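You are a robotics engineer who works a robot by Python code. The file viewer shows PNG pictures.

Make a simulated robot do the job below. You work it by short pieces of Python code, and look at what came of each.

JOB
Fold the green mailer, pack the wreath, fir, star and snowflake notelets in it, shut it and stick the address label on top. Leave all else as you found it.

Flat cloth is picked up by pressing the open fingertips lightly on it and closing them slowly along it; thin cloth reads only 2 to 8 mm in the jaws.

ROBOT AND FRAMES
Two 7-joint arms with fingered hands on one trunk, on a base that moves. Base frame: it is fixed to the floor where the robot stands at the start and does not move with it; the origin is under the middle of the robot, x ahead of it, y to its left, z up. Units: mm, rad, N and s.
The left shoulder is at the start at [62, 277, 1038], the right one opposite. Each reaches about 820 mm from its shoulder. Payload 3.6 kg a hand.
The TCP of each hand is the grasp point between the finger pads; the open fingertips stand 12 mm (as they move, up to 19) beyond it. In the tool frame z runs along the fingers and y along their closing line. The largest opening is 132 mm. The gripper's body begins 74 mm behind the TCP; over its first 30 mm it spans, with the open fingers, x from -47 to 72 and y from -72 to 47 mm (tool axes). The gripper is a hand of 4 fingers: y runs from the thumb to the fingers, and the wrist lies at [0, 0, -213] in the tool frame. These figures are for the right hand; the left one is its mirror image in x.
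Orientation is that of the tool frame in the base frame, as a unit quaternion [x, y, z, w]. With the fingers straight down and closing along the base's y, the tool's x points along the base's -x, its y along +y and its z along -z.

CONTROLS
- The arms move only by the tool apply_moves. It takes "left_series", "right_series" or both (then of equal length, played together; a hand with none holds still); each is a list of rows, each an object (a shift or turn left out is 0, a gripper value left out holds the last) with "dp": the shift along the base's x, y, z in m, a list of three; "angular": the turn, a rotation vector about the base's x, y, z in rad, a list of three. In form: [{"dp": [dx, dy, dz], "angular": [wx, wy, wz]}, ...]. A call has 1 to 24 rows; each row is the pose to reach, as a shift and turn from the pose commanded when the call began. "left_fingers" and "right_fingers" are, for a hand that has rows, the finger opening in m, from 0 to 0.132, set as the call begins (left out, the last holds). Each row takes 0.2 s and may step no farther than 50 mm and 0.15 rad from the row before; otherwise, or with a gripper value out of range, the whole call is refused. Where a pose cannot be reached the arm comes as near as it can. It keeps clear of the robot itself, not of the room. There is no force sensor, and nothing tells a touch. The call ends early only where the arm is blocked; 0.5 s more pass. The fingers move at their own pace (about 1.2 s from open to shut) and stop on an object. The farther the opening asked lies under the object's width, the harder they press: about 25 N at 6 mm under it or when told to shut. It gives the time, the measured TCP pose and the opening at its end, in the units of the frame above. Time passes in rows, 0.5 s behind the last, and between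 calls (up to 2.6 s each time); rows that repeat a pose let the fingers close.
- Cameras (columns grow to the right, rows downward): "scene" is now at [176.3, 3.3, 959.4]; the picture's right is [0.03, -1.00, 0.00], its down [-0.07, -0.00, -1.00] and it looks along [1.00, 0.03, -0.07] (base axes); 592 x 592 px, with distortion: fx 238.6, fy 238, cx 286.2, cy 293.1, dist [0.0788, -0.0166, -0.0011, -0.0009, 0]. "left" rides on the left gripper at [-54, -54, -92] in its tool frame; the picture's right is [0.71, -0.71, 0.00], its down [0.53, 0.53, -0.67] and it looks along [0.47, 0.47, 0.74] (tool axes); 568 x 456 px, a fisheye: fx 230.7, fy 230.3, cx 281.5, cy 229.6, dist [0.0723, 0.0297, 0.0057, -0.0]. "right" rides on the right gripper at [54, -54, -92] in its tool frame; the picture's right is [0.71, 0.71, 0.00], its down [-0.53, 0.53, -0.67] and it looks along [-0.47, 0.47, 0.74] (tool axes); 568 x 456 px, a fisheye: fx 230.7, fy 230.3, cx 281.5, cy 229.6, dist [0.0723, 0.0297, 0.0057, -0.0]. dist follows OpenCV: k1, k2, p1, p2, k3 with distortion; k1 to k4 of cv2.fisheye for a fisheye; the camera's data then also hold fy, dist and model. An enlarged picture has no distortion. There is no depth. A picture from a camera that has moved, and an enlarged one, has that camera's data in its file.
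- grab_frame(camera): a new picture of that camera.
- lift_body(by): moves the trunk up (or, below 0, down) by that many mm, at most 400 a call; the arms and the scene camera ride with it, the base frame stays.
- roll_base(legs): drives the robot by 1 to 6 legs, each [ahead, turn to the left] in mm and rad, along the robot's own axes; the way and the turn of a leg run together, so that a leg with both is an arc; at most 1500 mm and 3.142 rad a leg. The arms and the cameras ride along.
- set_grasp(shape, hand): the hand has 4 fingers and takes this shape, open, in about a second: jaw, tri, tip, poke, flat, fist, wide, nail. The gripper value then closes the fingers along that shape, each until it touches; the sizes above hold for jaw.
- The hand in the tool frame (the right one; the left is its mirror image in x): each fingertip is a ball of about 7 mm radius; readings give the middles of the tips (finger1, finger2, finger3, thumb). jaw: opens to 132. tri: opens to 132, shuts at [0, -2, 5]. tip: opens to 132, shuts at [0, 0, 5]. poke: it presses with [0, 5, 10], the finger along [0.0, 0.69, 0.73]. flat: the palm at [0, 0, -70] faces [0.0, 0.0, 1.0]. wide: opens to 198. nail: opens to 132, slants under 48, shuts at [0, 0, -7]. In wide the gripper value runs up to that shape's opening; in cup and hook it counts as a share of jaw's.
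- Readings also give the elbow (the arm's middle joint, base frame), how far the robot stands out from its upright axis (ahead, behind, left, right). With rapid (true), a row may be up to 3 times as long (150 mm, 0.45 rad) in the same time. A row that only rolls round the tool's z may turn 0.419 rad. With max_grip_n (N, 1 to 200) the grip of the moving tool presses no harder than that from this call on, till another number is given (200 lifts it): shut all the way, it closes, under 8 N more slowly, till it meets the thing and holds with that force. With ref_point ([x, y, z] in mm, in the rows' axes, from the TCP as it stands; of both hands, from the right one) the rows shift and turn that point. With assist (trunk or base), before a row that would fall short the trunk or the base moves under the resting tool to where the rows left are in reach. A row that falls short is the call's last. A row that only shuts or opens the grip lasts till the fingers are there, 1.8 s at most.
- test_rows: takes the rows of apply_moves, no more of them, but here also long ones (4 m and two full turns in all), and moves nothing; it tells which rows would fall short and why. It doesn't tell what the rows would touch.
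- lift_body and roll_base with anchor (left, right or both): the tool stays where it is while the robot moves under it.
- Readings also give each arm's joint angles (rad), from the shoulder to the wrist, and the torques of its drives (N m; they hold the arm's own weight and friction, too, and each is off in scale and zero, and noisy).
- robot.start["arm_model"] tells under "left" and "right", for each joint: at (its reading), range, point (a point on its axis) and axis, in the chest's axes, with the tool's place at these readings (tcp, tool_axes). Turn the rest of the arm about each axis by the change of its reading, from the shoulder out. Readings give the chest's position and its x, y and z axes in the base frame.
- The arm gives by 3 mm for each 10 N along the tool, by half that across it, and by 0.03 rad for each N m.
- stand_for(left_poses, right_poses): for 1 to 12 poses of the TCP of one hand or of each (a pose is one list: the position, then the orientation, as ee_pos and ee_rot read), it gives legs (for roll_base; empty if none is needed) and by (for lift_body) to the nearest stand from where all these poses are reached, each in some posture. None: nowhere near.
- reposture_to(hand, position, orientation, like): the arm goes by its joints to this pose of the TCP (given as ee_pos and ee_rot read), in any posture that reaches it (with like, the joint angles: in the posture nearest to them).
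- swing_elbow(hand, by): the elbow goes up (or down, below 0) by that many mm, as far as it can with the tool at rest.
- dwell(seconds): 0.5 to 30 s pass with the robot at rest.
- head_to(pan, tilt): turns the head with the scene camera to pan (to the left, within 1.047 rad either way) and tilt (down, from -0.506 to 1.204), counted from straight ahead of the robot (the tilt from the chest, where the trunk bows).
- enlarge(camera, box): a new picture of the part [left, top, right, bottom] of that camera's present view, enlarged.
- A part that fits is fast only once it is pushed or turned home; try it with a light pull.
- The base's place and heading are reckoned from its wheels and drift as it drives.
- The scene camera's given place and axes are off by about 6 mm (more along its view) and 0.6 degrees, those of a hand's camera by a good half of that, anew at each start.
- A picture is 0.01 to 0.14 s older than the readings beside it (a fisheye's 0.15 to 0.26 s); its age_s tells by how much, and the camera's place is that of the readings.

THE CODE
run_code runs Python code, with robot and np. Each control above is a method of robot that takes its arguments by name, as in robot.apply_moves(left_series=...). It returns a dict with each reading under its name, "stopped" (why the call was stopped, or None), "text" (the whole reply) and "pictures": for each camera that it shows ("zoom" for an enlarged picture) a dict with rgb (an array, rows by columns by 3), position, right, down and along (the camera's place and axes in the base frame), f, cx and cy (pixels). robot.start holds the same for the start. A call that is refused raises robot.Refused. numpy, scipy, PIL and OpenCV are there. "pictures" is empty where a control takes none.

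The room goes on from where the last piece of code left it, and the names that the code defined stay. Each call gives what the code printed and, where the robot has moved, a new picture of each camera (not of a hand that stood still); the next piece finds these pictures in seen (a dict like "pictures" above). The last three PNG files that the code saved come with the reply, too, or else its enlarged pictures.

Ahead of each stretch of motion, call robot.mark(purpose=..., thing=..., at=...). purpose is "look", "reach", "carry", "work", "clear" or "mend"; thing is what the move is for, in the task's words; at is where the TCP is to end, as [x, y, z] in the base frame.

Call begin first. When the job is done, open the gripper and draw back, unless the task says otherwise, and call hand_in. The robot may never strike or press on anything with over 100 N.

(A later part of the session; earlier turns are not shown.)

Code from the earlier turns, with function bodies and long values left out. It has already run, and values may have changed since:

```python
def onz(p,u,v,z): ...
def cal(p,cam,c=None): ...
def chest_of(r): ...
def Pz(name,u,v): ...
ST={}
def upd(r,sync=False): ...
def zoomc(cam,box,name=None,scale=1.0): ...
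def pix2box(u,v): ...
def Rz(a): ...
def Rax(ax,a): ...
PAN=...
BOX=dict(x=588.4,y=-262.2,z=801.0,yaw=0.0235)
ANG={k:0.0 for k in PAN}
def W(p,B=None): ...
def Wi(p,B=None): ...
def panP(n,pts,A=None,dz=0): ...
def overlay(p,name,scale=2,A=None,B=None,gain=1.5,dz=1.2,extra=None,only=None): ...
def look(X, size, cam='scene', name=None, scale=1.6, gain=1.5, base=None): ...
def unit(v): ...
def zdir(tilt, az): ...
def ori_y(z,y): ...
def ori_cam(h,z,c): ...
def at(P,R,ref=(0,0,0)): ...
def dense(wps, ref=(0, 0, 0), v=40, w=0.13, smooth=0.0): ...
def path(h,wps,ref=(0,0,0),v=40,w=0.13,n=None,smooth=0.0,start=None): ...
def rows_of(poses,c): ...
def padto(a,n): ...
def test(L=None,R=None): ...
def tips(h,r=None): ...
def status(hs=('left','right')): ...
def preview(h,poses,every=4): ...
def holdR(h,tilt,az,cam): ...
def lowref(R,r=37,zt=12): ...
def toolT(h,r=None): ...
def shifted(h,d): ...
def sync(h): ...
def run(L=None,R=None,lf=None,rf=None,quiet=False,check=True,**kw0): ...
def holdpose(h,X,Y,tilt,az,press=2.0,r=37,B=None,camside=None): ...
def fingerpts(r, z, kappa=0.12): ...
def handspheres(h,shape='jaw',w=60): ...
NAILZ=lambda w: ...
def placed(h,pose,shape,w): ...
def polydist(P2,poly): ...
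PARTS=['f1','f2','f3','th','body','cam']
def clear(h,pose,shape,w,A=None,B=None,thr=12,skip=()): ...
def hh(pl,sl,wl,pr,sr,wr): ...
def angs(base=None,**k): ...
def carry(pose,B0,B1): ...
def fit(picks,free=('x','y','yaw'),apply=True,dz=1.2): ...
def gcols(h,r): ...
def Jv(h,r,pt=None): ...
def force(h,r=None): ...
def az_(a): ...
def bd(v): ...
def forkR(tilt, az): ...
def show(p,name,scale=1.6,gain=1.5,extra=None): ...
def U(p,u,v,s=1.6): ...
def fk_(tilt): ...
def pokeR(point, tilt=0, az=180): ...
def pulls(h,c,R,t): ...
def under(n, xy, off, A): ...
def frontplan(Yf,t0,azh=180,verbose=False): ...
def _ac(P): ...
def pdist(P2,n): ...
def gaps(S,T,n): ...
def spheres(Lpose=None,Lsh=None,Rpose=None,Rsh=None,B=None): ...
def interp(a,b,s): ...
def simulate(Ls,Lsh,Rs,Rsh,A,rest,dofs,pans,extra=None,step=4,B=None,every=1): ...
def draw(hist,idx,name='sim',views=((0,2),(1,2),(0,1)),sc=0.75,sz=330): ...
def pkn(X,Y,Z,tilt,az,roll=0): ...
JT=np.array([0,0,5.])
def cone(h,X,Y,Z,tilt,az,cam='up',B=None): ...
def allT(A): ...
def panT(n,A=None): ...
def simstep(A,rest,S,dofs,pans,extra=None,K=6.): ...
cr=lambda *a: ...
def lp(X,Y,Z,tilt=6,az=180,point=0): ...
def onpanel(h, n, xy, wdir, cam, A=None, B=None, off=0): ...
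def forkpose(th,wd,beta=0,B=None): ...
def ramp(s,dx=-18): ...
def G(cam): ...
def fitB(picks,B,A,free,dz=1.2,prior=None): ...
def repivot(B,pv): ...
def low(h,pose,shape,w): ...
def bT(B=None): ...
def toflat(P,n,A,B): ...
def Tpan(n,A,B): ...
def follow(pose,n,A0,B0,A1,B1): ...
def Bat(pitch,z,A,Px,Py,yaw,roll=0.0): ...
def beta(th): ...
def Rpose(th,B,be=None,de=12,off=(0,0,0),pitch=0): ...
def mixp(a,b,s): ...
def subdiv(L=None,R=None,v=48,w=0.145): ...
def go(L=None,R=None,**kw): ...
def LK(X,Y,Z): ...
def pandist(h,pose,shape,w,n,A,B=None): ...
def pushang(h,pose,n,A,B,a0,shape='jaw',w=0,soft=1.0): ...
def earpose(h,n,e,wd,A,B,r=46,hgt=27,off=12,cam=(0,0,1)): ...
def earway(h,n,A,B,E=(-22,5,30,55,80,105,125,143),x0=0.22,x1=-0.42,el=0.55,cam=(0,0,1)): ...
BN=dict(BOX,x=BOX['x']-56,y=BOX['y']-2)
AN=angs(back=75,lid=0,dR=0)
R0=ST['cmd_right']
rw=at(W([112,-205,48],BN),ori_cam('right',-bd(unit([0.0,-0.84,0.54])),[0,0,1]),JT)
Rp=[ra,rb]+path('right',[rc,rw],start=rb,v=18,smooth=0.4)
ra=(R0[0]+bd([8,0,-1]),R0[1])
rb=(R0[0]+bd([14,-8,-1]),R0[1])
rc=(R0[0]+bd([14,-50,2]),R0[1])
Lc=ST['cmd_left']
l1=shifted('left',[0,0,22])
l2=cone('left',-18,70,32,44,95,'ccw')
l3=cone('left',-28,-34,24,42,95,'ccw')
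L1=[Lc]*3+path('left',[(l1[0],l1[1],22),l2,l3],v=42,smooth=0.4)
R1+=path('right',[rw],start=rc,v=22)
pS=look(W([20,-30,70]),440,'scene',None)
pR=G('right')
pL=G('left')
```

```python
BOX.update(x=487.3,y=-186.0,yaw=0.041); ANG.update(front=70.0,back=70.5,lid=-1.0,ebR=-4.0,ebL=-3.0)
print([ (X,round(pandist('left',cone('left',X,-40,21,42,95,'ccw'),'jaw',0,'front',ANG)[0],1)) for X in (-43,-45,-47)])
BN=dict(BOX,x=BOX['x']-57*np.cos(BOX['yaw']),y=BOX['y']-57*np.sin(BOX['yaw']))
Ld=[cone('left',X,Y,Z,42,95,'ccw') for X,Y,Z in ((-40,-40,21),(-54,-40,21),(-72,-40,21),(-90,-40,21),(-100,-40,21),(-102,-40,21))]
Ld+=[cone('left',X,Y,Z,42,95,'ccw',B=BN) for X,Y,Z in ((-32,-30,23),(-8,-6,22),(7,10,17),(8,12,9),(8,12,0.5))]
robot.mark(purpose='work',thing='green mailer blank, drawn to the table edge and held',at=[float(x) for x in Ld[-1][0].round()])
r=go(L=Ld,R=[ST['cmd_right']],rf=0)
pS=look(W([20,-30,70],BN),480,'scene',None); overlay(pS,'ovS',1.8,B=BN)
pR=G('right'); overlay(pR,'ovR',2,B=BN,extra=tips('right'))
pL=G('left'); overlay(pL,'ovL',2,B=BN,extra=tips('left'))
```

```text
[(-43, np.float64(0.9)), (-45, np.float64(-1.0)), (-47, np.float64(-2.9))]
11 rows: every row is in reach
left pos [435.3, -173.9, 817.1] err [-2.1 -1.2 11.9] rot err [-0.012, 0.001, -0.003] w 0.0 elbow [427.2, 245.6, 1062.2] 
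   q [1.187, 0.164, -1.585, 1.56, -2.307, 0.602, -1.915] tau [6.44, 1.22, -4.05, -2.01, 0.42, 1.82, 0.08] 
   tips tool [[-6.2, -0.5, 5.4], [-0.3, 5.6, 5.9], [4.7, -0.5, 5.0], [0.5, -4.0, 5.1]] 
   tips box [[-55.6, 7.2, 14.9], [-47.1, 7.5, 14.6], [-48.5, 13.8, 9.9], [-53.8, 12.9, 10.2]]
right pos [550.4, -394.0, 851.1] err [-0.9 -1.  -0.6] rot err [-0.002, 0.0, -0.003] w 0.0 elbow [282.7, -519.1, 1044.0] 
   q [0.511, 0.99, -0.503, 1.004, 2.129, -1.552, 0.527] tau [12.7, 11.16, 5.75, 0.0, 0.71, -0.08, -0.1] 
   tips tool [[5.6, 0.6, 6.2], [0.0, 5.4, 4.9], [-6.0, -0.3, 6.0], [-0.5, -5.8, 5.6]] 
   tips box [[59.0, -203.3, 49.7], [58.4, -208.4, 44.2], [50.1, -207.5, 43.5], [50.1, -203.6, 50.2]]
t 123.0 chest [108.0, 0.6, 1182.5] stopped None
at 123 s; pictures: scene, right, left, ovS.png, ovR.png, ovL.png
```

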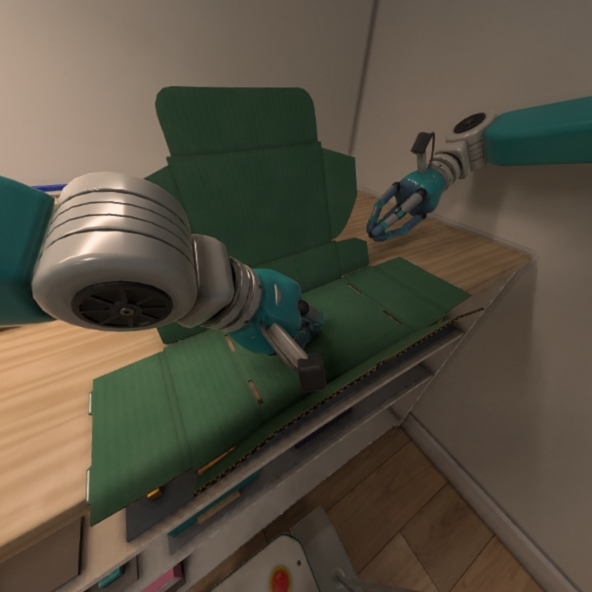

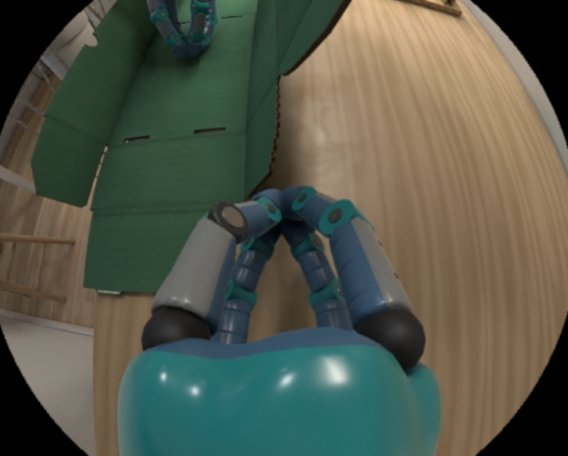

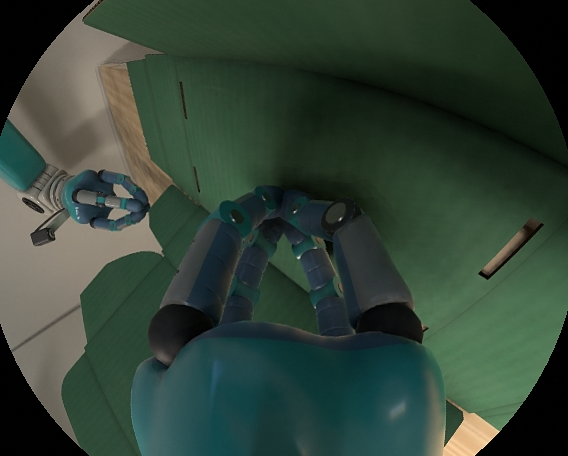

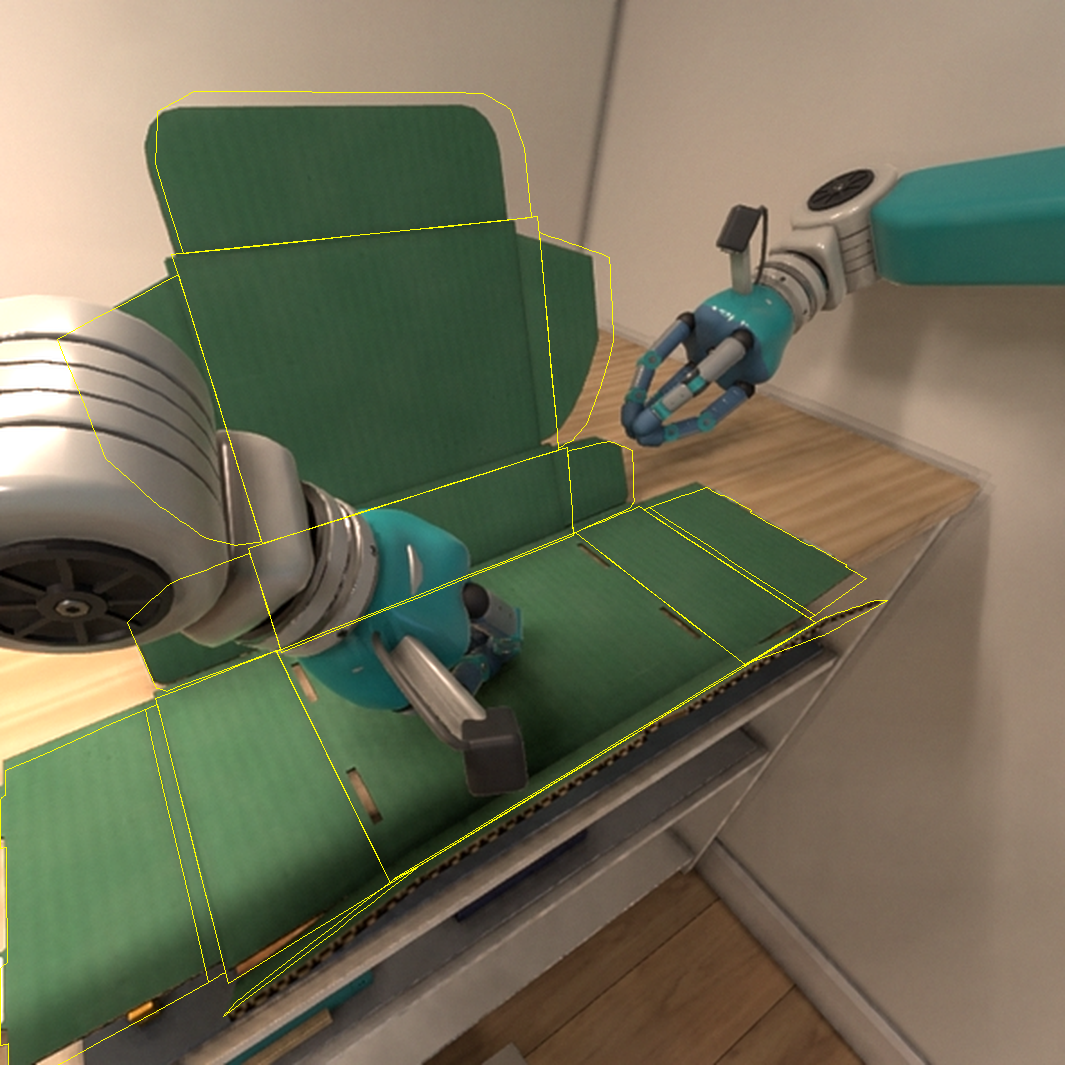

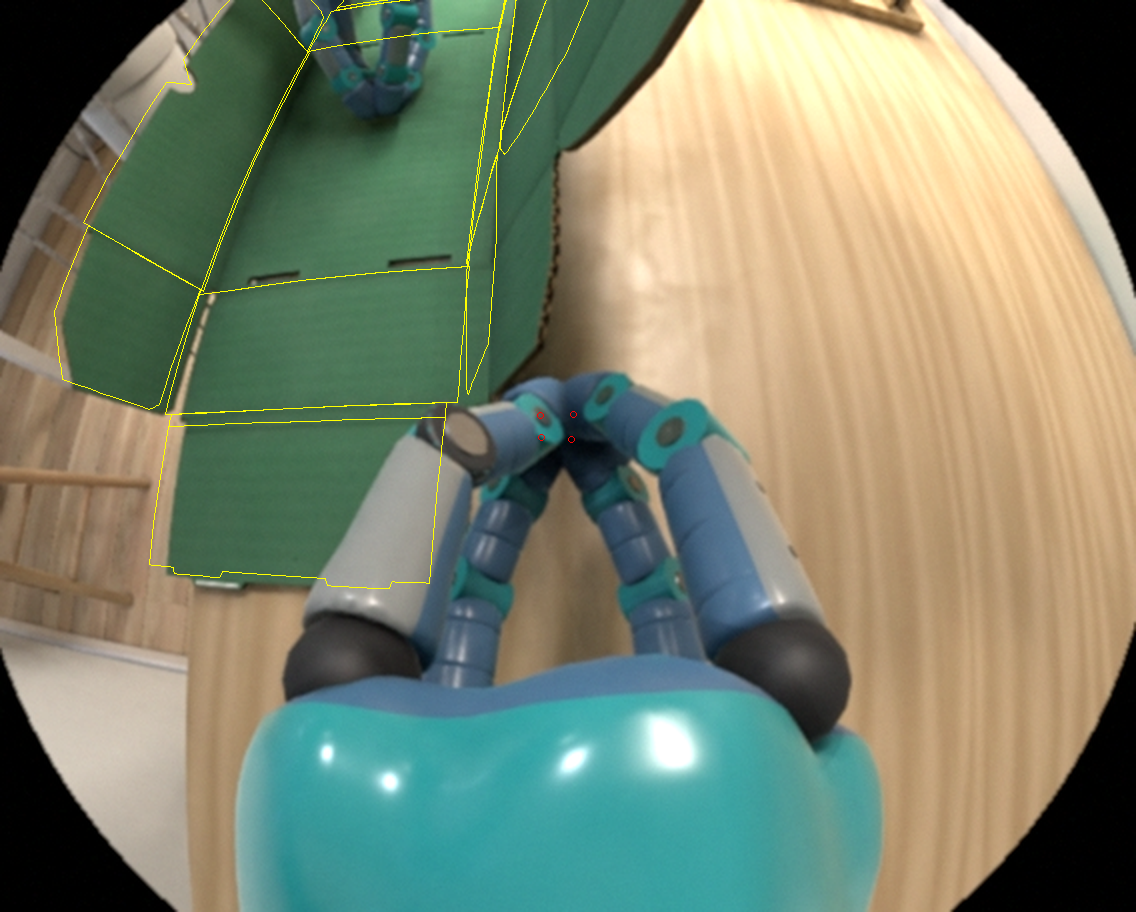

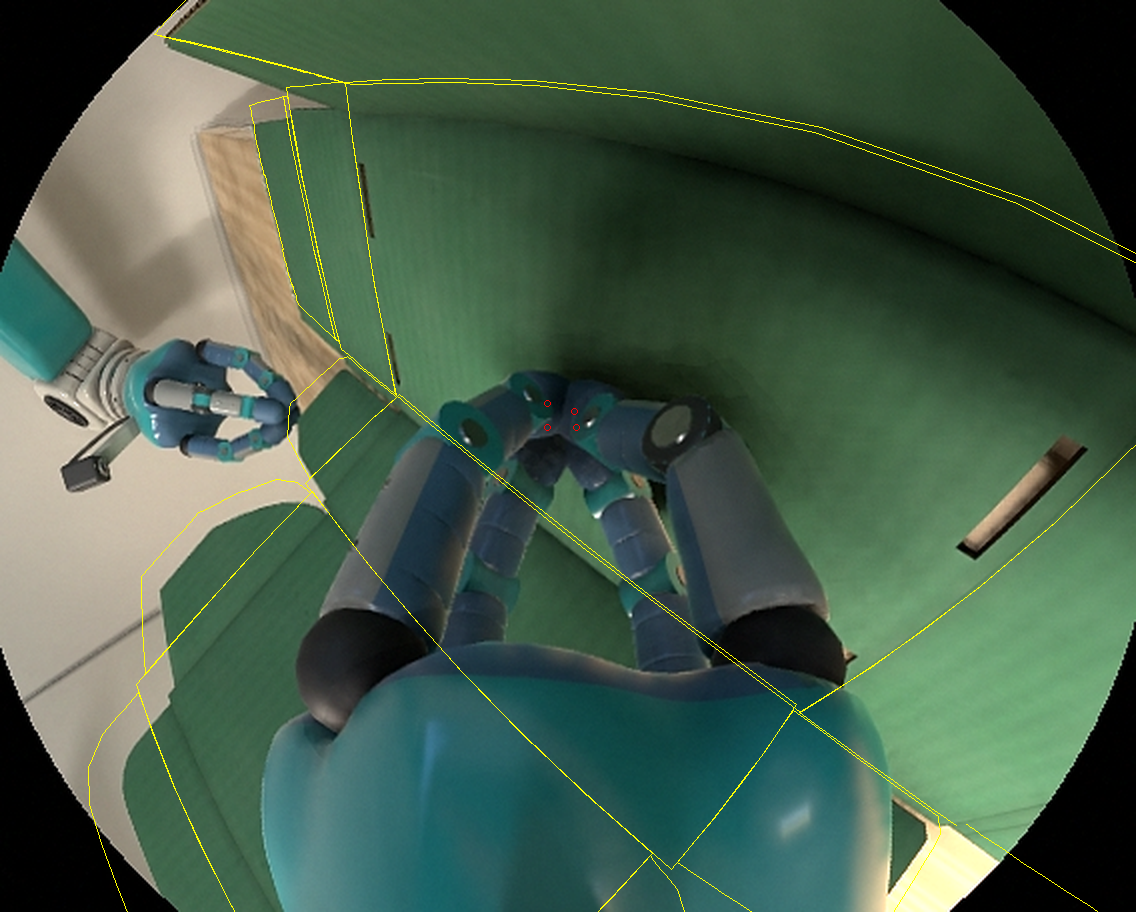

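```python
pk=[(pS,697,482,1.8,'inR',(65,-247.7)),(pS,854,572,1.8,'inR',(-65,-247.7)),(pS,4,761,1.8,'inL',(65,247.7)),(pS,297,664,1.8,'base',(52,107)),(pS,315,701,1.8,'base',(23,107)),(pS,351,768,1.8,'base',(-23,107)),(pS,378,822,1.8,'base',(-52,107)),
    (pS,165,258,1.8,'lid',(276,102.8)),(pS,515,220,1.8,'lid',(276,-102.8)),(pS,591,257,1.8,'dR',(248,-158)),(pS,228,1020,1.8,'efL',(-118.4,177),0),(pS,884,601,1.8,'efR',(-118.4,-177),0),(pS,624,447,1.8,'ebR',(118.4,-177)),
    (pL,1075,442,2,'base',(-52,107)),(pL,966,552,2,'base',(-23,107)),(pL,362,164,2,'base',(-52,-107)),(pL,372,237,2,'base',(-23,-107)),(pL,255,123,2,'inR',(-65,-247.7)),(pL,167,44,2,'efR',(-118.4,-177),0),(pL,161,592,2,'dR',(248,-158)),(pL,300,405,2,'ebR',(118.4,-177)),
    (pR,250,279,2,'base',(-52,-107)),(pR,299,273,2,'base',(-23,-107)),(pR,389,263,2,'base',(23,-107)),(pR,451,257,2,'base',(52,-107)),(pR,168,573,2,'inR',(-65,-247.7)),(pR,186,88,2,'front',(-125,0),0),(pR,73,388,2,'efR',(-118.4,-177),0),(pR,542,345,2,'ebR',(118.4,-177),0),(pR,558,152,2,'back',(137.4,-108),0)]
B2,A2=fitB(pk,dict(BN),dict(ANG),('x','y','yaw','back','lid','dR','front','ebR','efR','efL'),prior={'dR':0.2,'ebR':0.1,'efL':0.1})
BOX.update(B2); ANG.update(A2)
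overlay(pS,'ovS',1.8); overlay(pR,'ovR',2)
for nm,(p,u,v,s) in {'R1':(pR,188,620,2),'R2':(pR,186,750,2),'S':(pS,940,516,1.8)}.items(): print(nm,Wi(onz(p,(u+.5)/s-.5,(v+.5)/s-.5,800)))
z3=look(W([-60,230,0]),120,'scene',None); show(z3,'z3',1.6,gain=1.3,extra=W([[-40,Y,-1] for Y in range(240,330,10)]))
```

```text
{'x': 438.0, 'y': -189.0, 'yaw': 0.0507, 'back': 62.0, 'lid': 6.1, 'dR': 5.5, 'front': 64.4, 'ebR': 0.0, 'efR': -9.1, 'efL': -7.0} res mm [ 0.2  1.8  1.   1.1  1.   0.2  1.2  0.6  0.8  1.7  1.8  2.1  2.2  1.   1.2  1.2  1.5  1.3 10.6  2.9  7.6  2.   1.4  2.3  3.   1.5  4.6  0.9  4.   1.1]
R1 [ -52.3 -267.5   -1. ]
R2 [ -51.8 -321.3   -1. ]
S [ -63.1 -373.9   -1. ]
at 123 s; pictures: ovS.png, ovR.png, z3.png
```

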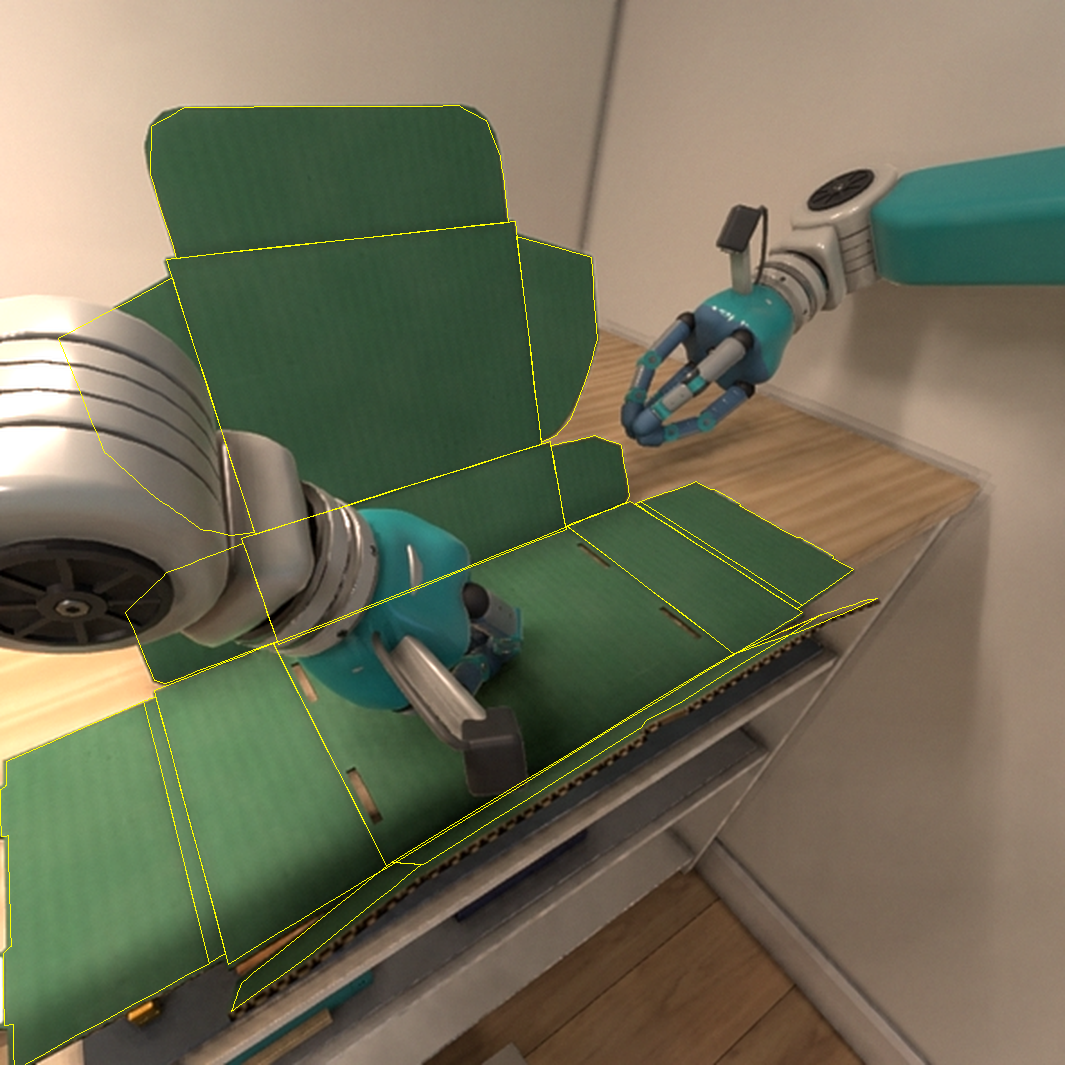

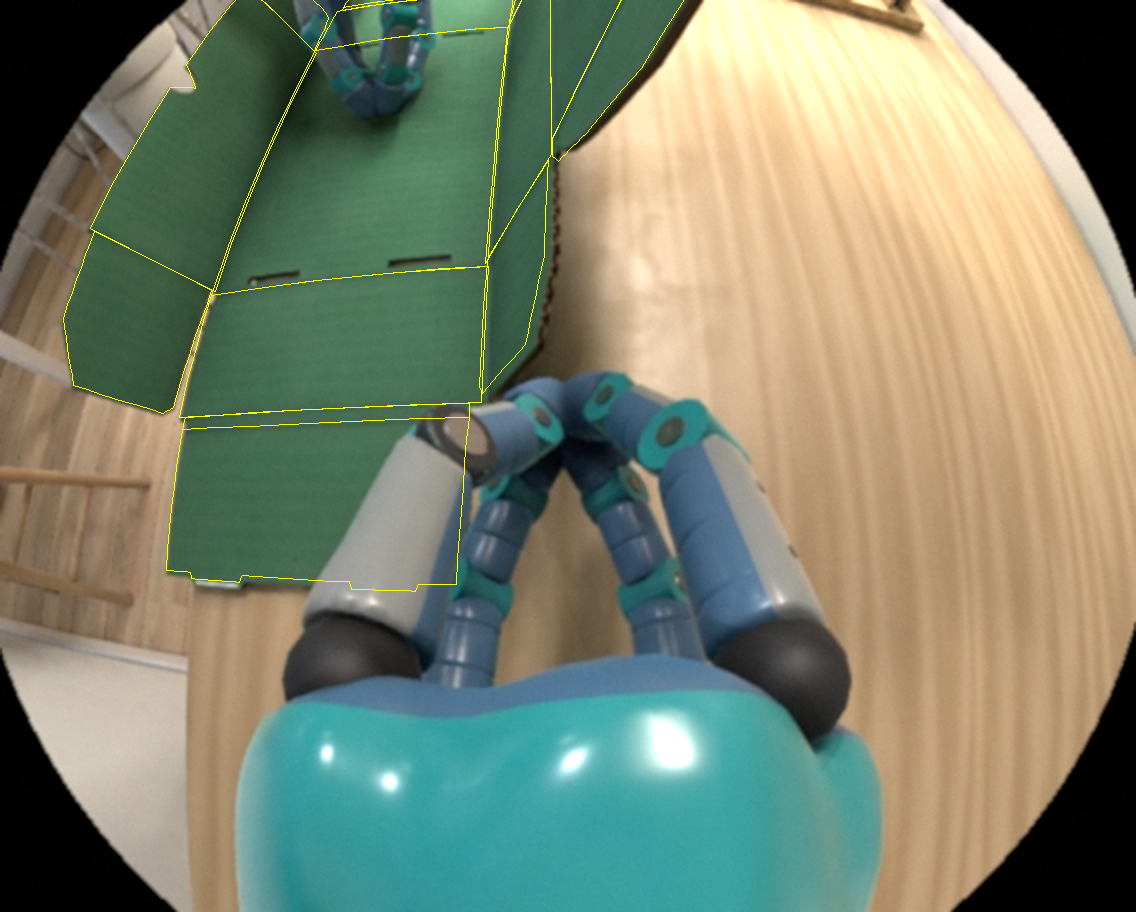

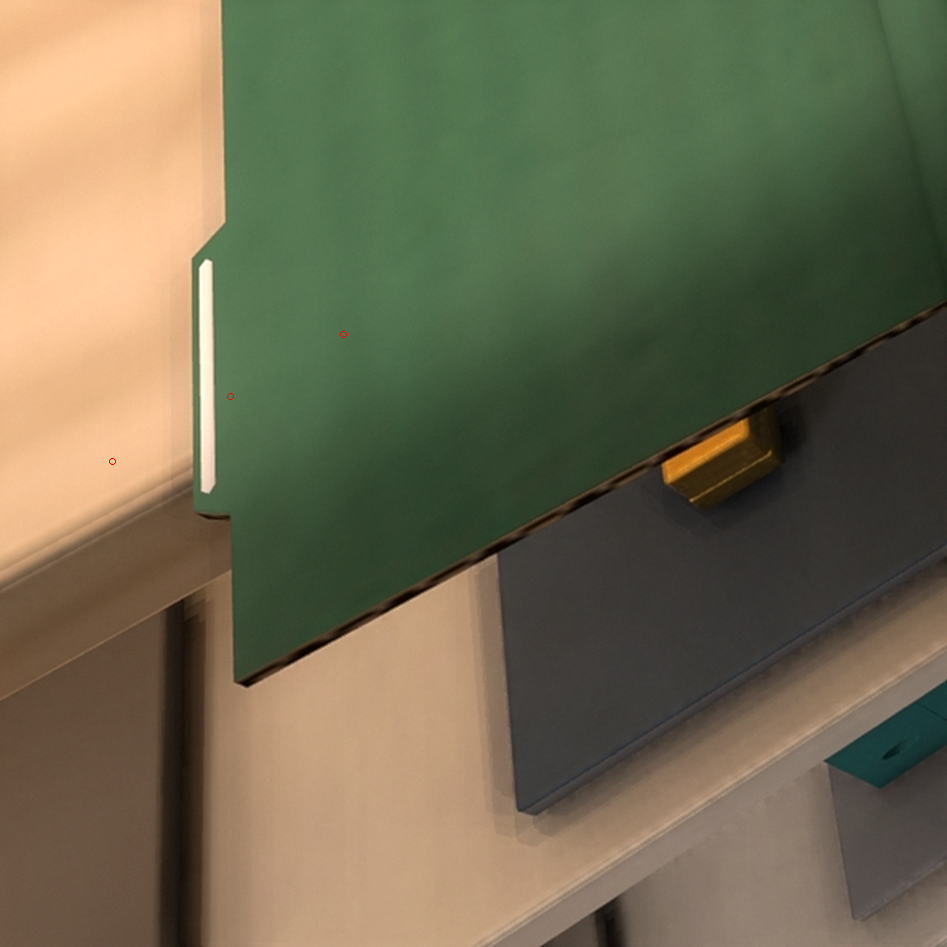

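```python
ANG.update(back=64.0,lid=3.0,dR=2.0,front=63.0,ebR=-2.0)
def tp(h,X,Y,Z,wd,cam=(0,0,1),B=None):
    Rb=bT(B)[0]; return at(W([X,Y,Z],B),ori_cam(h,-Rb@unit(wd),Rb@np.array(cam,float)),JT)
def tipb(q,B=None): return Wi(q[0]+q[1]@JT,B)
def sweep(h,n,way,A,others=True,thr=8):
    a=A[n]
    for q in way:
        a=pushang(h,q,n,A,BOX,int(a)); d=pandist(h,q,'jaw',0,n,dict(A,**{n:a}))
        print(n,tipb(q).round(),'ear',a,d[1],round(d[0],1),d[2].round(),low(h,q,'jaw',0),{k:v for k,v in clear(h,q,'jaw',0,A=dict(A,**{n:a}),thr=thr).items() if not k.startswith(n)})
EB=[(114,-182,32,(0.02,-0.84,0.54)),(108,-160,28,(0.02,-0.84,0.54)),(88,-157,29,(0.0,-0.83,0.55)),(68,-154,33,(-0.05,-0.82,0.56)),(52,-143,39,(-0.14,-0.8,0.57)),(43,-126,43,(-0.24,-0.77,0.59)),(42,-107,44,(-0.32,-0.73,0.6)),(48,-90,42,(-0.39,-0.69,0.61)),(58,-78,38,(-0.44,-0.65,0.62))]
wb=[tp('right',*e) for e in EB]
for wa in (64,54): sweep('right','ebR',wb,angs(back=wa))
EF=[(-x,y,z,(-w[0],w[1],w[2])) for x,y,z,w in EB]
wf=[tp('right',*e) for e in EF]
sweep('right','efR',wf,angs(front=60,ebR=75))
print(hh(ST['cmd_left'],'jaw',0,wb[-1],'jaw',0),hh(ST['cmd_left'],'jaw',0,wf[-1],'jaw',0))
preview('right',wb+wf,3)
```

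```text
ebR [ 114. -182.   32.] ear -2 th 4.0 [ 125. -183.   -9.] (21.9, 'f2') {}
ebR [ 108. -160.   28.] ear 12 th -0.6 [ 127. -167.   -7.] (17.9, 'f2') {}
ebR [  88. -157.   29.] ear 34 th -0.0 [ 122. -172.   -9.] (19.0, 'f2') {}
ebR [  68. -154.   33.] ear 49 th -0.6 [ 117. -180.   -8.] (23.0, 'f2') {}
ebR [  52. -143.   39.] ear 66 th -0.6 [ 110. -176.   -8.] (29.0, 'f2') {}
ebR [  43. -126.   43.] ear 86 th -0.8 [ 100. -161.   -8.] (33.1, 'f2') {}
ebR [  42. -107.   44.] ear 108 th -0.6 [ 100. -162.   -8.] (34.1, 'f2') {}
ebR [ 48. -90.  42.] ear 130 f1 -0.9 [ 105. -152.   -8.] (32.2, 'f2') {}
ebR [ 58. -78.  38.] ear 152 f1 -0.9 [ 106. -151.   -8.] (28.2, 'f2') {}
ebR [ 114. -182.   32.] ear -2 th -0.6 [ 124. -181.   -3.] (21.9, 'f2') {}
ebR [ 108. -160.   28.] ear 22 th -0.5 [ 128. -173.   -5.] (17.9, 'f2') {}
ebR [  88. -157.   29.] ear 40 th -0.9 [ 119. -181.   -7.] (19.0, 'f2') {}
ebR [  68. -154.   33.] ear 52 th -0.3 [ 106. -180.   -8.] (23.0, 'f2') {}
ebR [  52. -143.   39.] ear 68 th 0.1 [  98. -177.   -9.] (29.0, 'f2') {}
ebR [  43. -126.   43.] ear 87 th -0.1 [  91. -165.   -8.] (33.1, 'f2') {}
ebR [  42. -107.   44.] ear 107 th -0.2 [  91. -166.   -8.] (34.1, 'f2') {}
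ebR [ 48. -90.  42.] ear 126 f1 -0.7 [  98. -156.   -8.] (32.2, 'f2') {}
ebR [ 58. -78.  38.] ear 146 f1 -0.6 [ 101. -155.   -8.] (28.2, 'f2') {}
efR [-114. -182.   32.] ear -6 f1 -0.7 [-124. -182.   -4.] (21.9, 'f2') {}
efR [-108. -160.   28.] ear 16 f1 -0.4 [-127. -168.   -8.] (17.9, 'f2') {}
efR [ -88. -157.   29.] ear 37 f1 -0.2 [-123. -178.   -7.] (19.0, 'f2') {}
efR [ -68. -154.   33.] ear 50 f1 -0.8 [-111. -177.   -8.] (23.0, 'f2') {}
efR [ -52. -143.   39.] ear 67 f1 -0.4 [-106. -178.   -8.] (29.0, 'f2') {}
efR [ -43. -126.   43.] ear 86 f1 -0.9 [ -96. -163.   -8.] (33.1, 'f2') {}
efR [ -42. -107.   44.] ear 107 f1 -0.9 [ -97. -163.   -8.] (34.1, 'f2') {}
efR [-48. -90.  42.] ear 128 th -1.0 [-103. -154.   -8.] (32.2, 'f2') {}
efR [-58. -78.  38.] ear 150 th -0.4 [-104. -152.   -8.] (28.2, 'f2') {}
(80.4, 'f2', 'th') (76.6, 'f1', 'f1')
0 tcp [ 561. -369.  836.] q [0.58, 0.91, -0.55, 0.93, 2.09, -1.56, 0.5] elbow [ 301. -501. 1034.] wrist [ 575. -548.  951.] err 0.0 0.0
3 tcp [ 514. -343.  837.] q [0.32, 1.04, -0.48, 1.37, 2.1, -1.31, 0.69] elbow [ 233. -537. 1032.] wrist [ 512. -519.  957.] err 0.1 0.0
6 tcp [ 484. -297.  848.] q [0.07, 1.18, -0.46, 1.88, 1.93, -0.76, 1.17] elbow [ 168. -566. 1056.] wrist [ 424. -457.  976.] err 0.0 0.0
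9 tcp [ 333. -381.  836.] q [-0.34, 1.29, -0.22, 1.78, 2.27, -1.19, 0.44] elbow [  87. -580. 1094.] wrist [ 338. -560.  951.] err 0.0 0.0
12 tcp [ 378. -350.  837.] q [-0.08, 1.24, -0.36, 1.75, 2.18, -1.23, 0.57] elbow [ 136. -574. 1070.] wrist [ 398. -525.  957.] err 0.0 0.0
15 tcp [ 403. -302.  848.] q [0.27, 1.12, -0.56, 1.7, 2.03, -1.46, 0.61] elbow [ 216. -551. 1047.] wrist [ 479. -454.  976.] err 0.0 0.0
17 tcp [ 386. -273.  842.] q [0.35, 1.06, -0.64, 1.75, 1.95, -1.53, 0.61] elbow [ 236. -538. 1036.] wrist [ 487. -406.  974.] err 0.0 0.0
at 123 s; pictures: none, as the robot has not moved
```

```python
wb2=wb+[tp('right',60,-77,38,(-0.44,-0.65,0.62))]
back=[tp('right',46,-94,43,(-0.38,-0.70,0.61)),tp('right',36,-124,47,(-0.3,-0.74,0.6)),tp('right',15,-158,52,(-0.24,-0.77,0.6)),tp('right',-45,-200,52,(-0.18,-0.78,0.6)),tp('right',-100,-208,44,(-0.14,-0.79,0.6)),tp('right',-120,-192,36,(-0.12,-0.8,0.58))]
P1=path('right',wb2,ref=JT,v=20,smooth=0.25); P2=path('right',back,ref=JT,v=36,start=wb2[-1],smooth=0.3)
for q in P2: print(tipb(q).round(),clear('right',q,'jaw',0,A=angs(ebR=95),thr=8))
robot.mark(purpose='work',thing='back right ear of the green mailer',at=[float(x) for x in wb2[-1][0].round()])
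r=go(R=P1+[wb2[-1]])
pS=look(W([20,-80,40]),300,'scene',None); overlay(pS,'ovS',1.8,A=angs(ebR=150))
pL=G('left'); overlay(pL,'ovL',2,A=angs(ebR=150))
pR=G('right'); overlay(pR,'ovR',2,A=angs(ebR=150))
```

```text
[ 45. -99.  43.] {'ebR:f1': -7.9, 'ebR:f2': -7.9, 'ebR:f3': -8.3, 'ebR:th': 0.1}
[  33. -128.   48.] {}
[  16. -154.   51.] {}
[  -8. -174.   52.] {}
[ -34. -192.   52.] {}
[ -64. -203.   49.] {}
[ -95. -206.   44.] {}
[-120. -192.   36.] {}
11 rows: every row is in reach
right pos [498.9, -266.8, 842.5] err [-0.9 -0.6  0.4] rot err [-0.004, -0.002, -0.002] w 0.0 elbow [190.0, -567.6, 1068.6] 
   q [0.176, 1.232, -0.667, 2.011, 1.585, -0.475, 1.656] tau [8.26, 9.72, 6.44, 0.22, 0.21, 0.41, -0.08] 
   tips tool [[5.6, 0.6, 6.2], [-0.3, 5.3, 5.5], [-6.0, -0.3, 6.0], [-0.5, -5.8, 5.6]] 
   tips box [[64.5, -77.4, 40.4], [60.9, -81.3, 35.0], [54.5, -76.5, 34.6], [57.0, -72.7, 40.9]]
t 125.7 chest [107.8, 0.6, 1182.4] stopped None
at 130 s; pictures: scene, right, ovS.png, ovL.png, ovR.png
```

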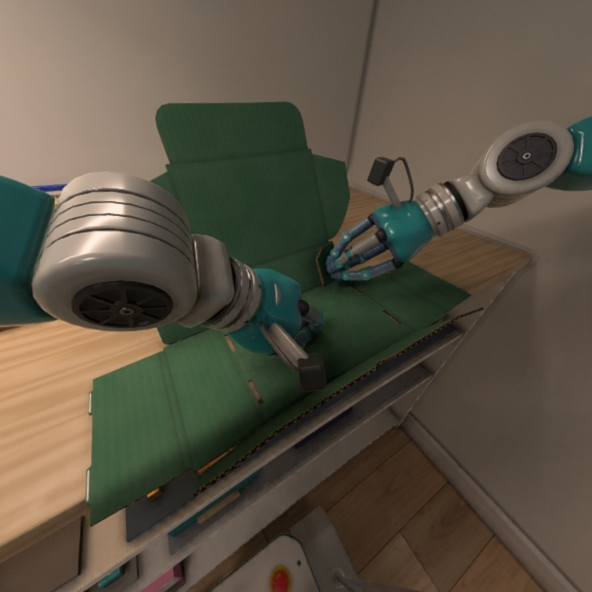

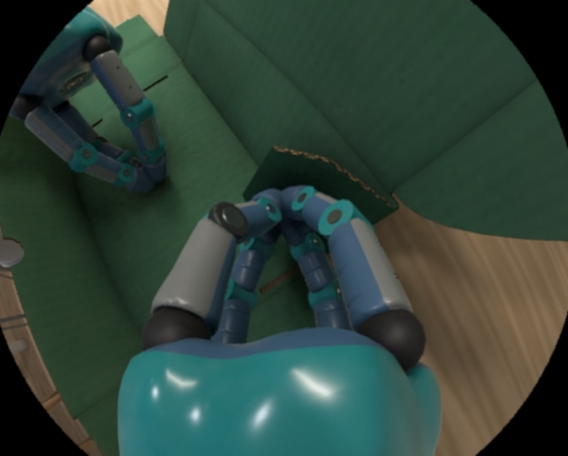

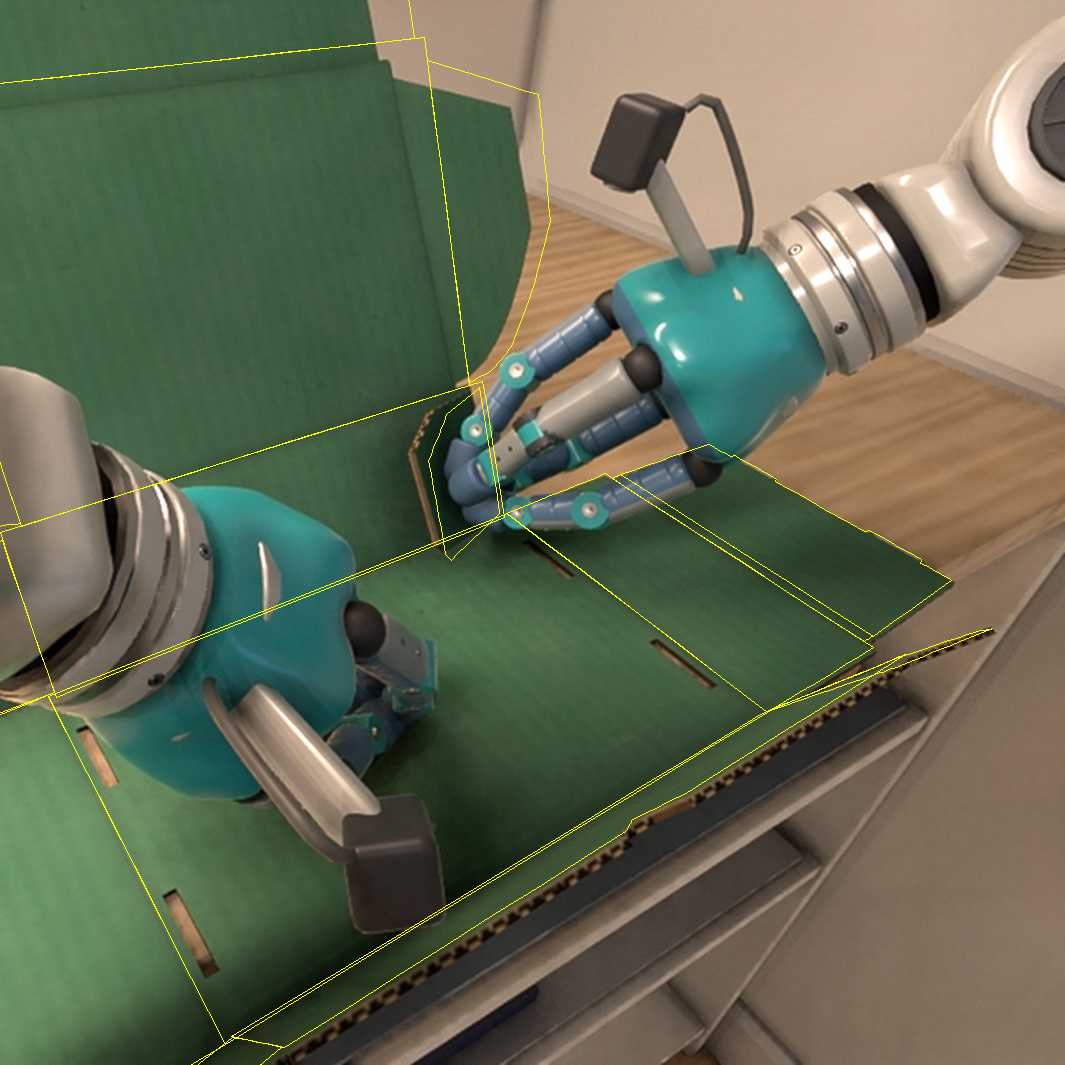

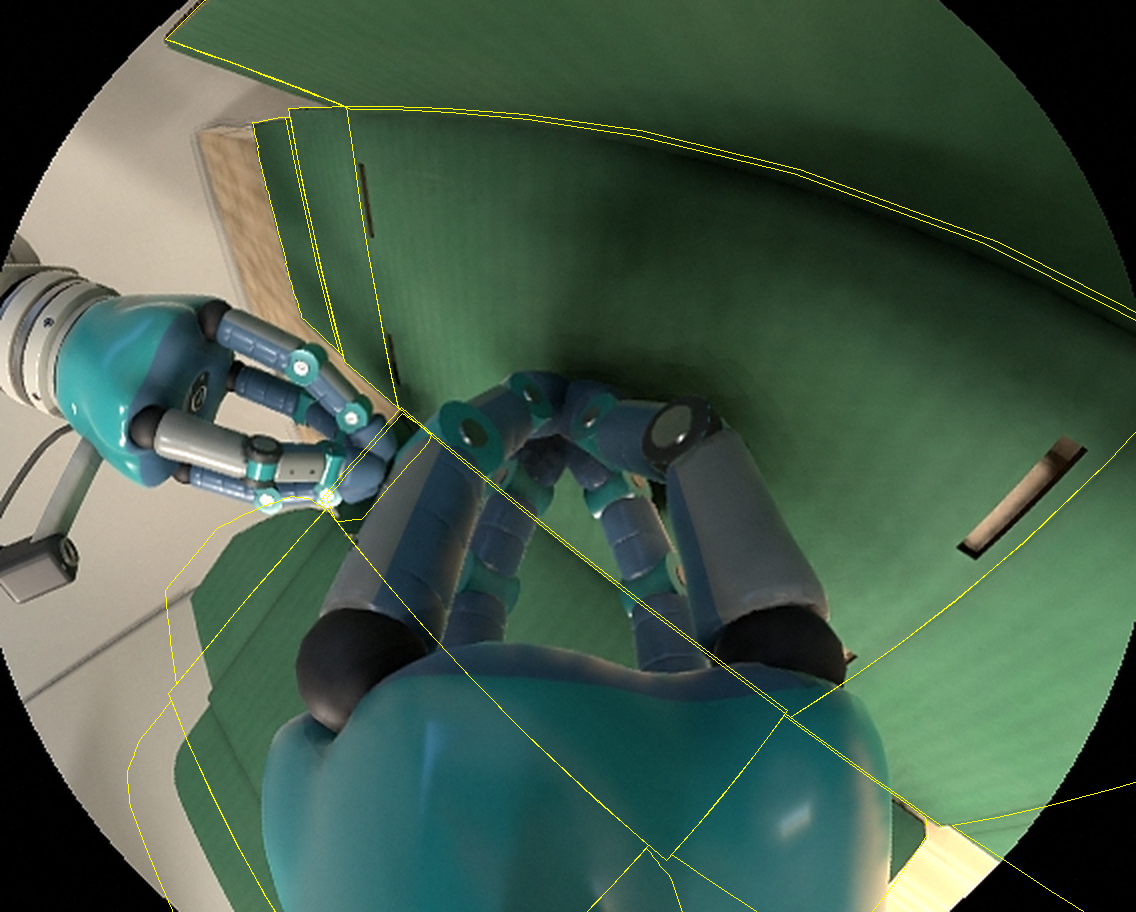

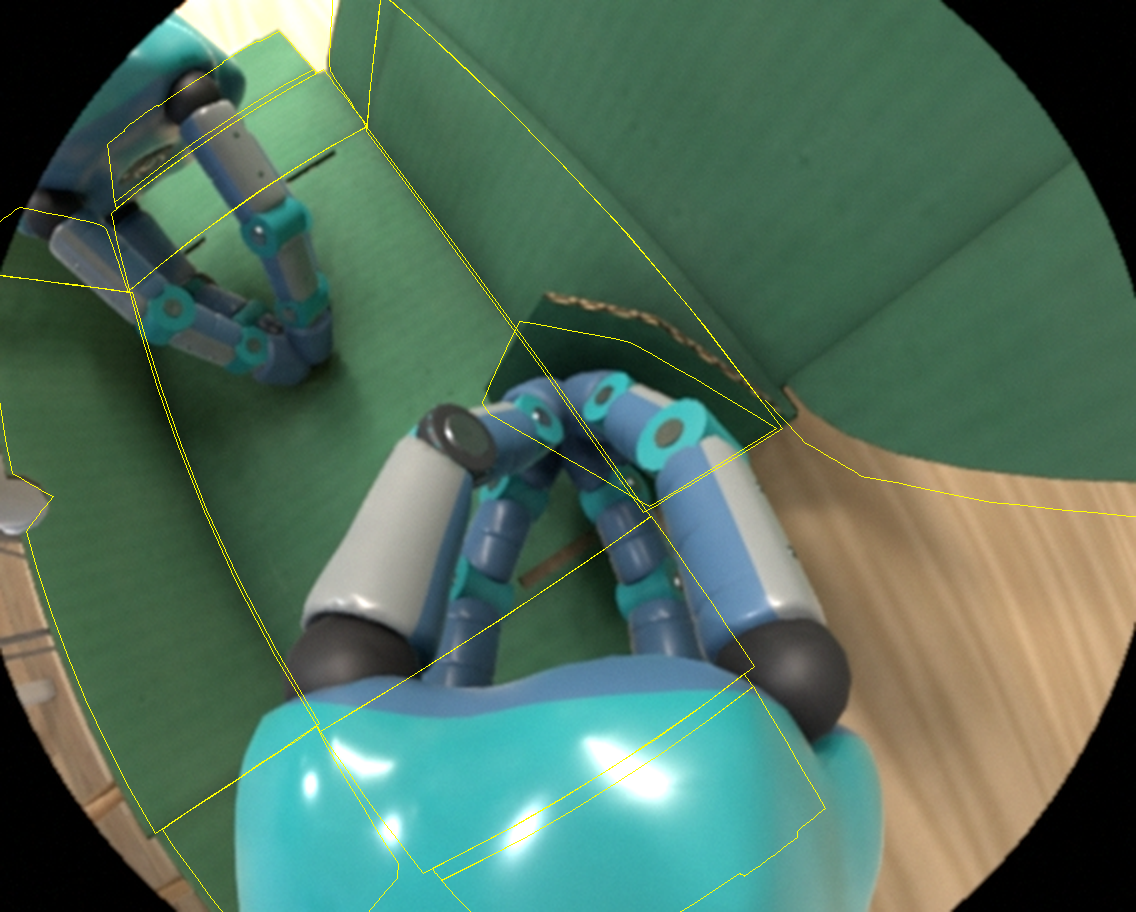

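```python
EF2=[(-120,-188,35,(-0.12,-0.8,0.58)),(-110,-162,29,(-0.1,-0.82,0.56)),(-88,-157,29,(-0.04,-0.83,0.55))]+EF[3:]
wf=[tp('right',*e) for e in EF2]
P2=path('right',back[:-1]+[wf[0]],ref=JT,v=36,smooth=0.3)
P3=path('right',wf[1:],ref=JT,v=20,start=wf[0],smooth=0.25)
robot.mark(purpose='work',thing='front right ear of the green mailer',at=[float(x) for x in wf[-1][0].round()])
r=go(R=P2+P3+[wf[-1]])
```

```text
18 rows: every row is in reach
right pos [385.5, -273.8, 843.0] err [-0.9 -0.8  0.9] rot err [-0.001, -0.001, -0.002] w 0.0 elbow [237.3, -541.1, 1038.4] 
   q [0.351, 1.075, -0.649, 1.768, 1.96, -1.513, 0.613] tau [8.82, 9.74, 6.62, 0.56, 0.84, 0.03, -0.09] 
   tips tool [[5.6, 0.6, 6.2], [-0.3, 5.3, 5.5], [-6.0, 0.7, 7.5], [-0.5, -5.8, 5.6]] 
   tips box [[-57.0, -73.7, 40.9], [-54.8, -78.5, 35.5], [-61.5, -81.7, 33.6], [-64.2, -79.0, 41.5]]
t 135.6 chest [108.2, 0.3, 1180.3] stopped None
at 136 s; pictures: scene, right
```

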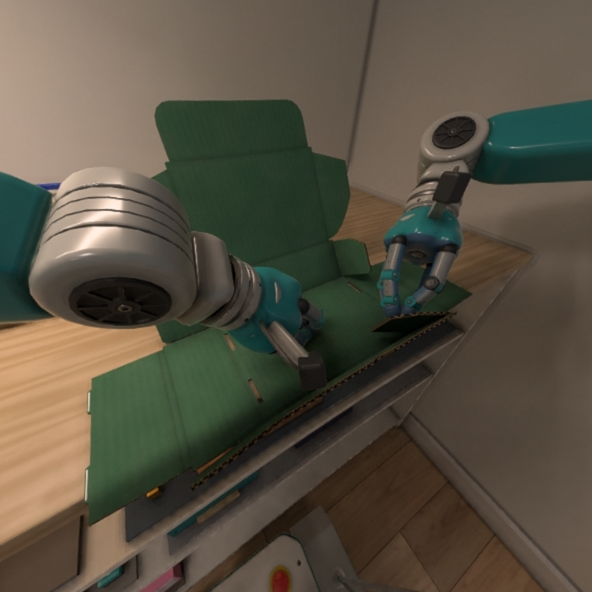

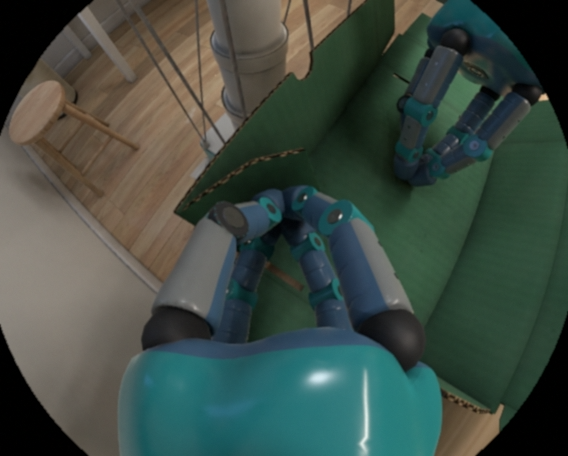

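```python
A=angs(ebR=60,efR=150,back=60)
pS=look(W([20,-100,40]),220,'scene',None); overlay(pS,'ovS',1.8,A=A)
pL=cal(robot.grab_frame(camera='left')['pictures']['left'],'left'); overlay(pL,'ovL',2,A=A)
pR=cal(seen['right'],'right'); overlay(pR,'ovR',2,A=A)
```

```text
at 140 s; pictures: ovS.png, ovL.png, ovR.png
```

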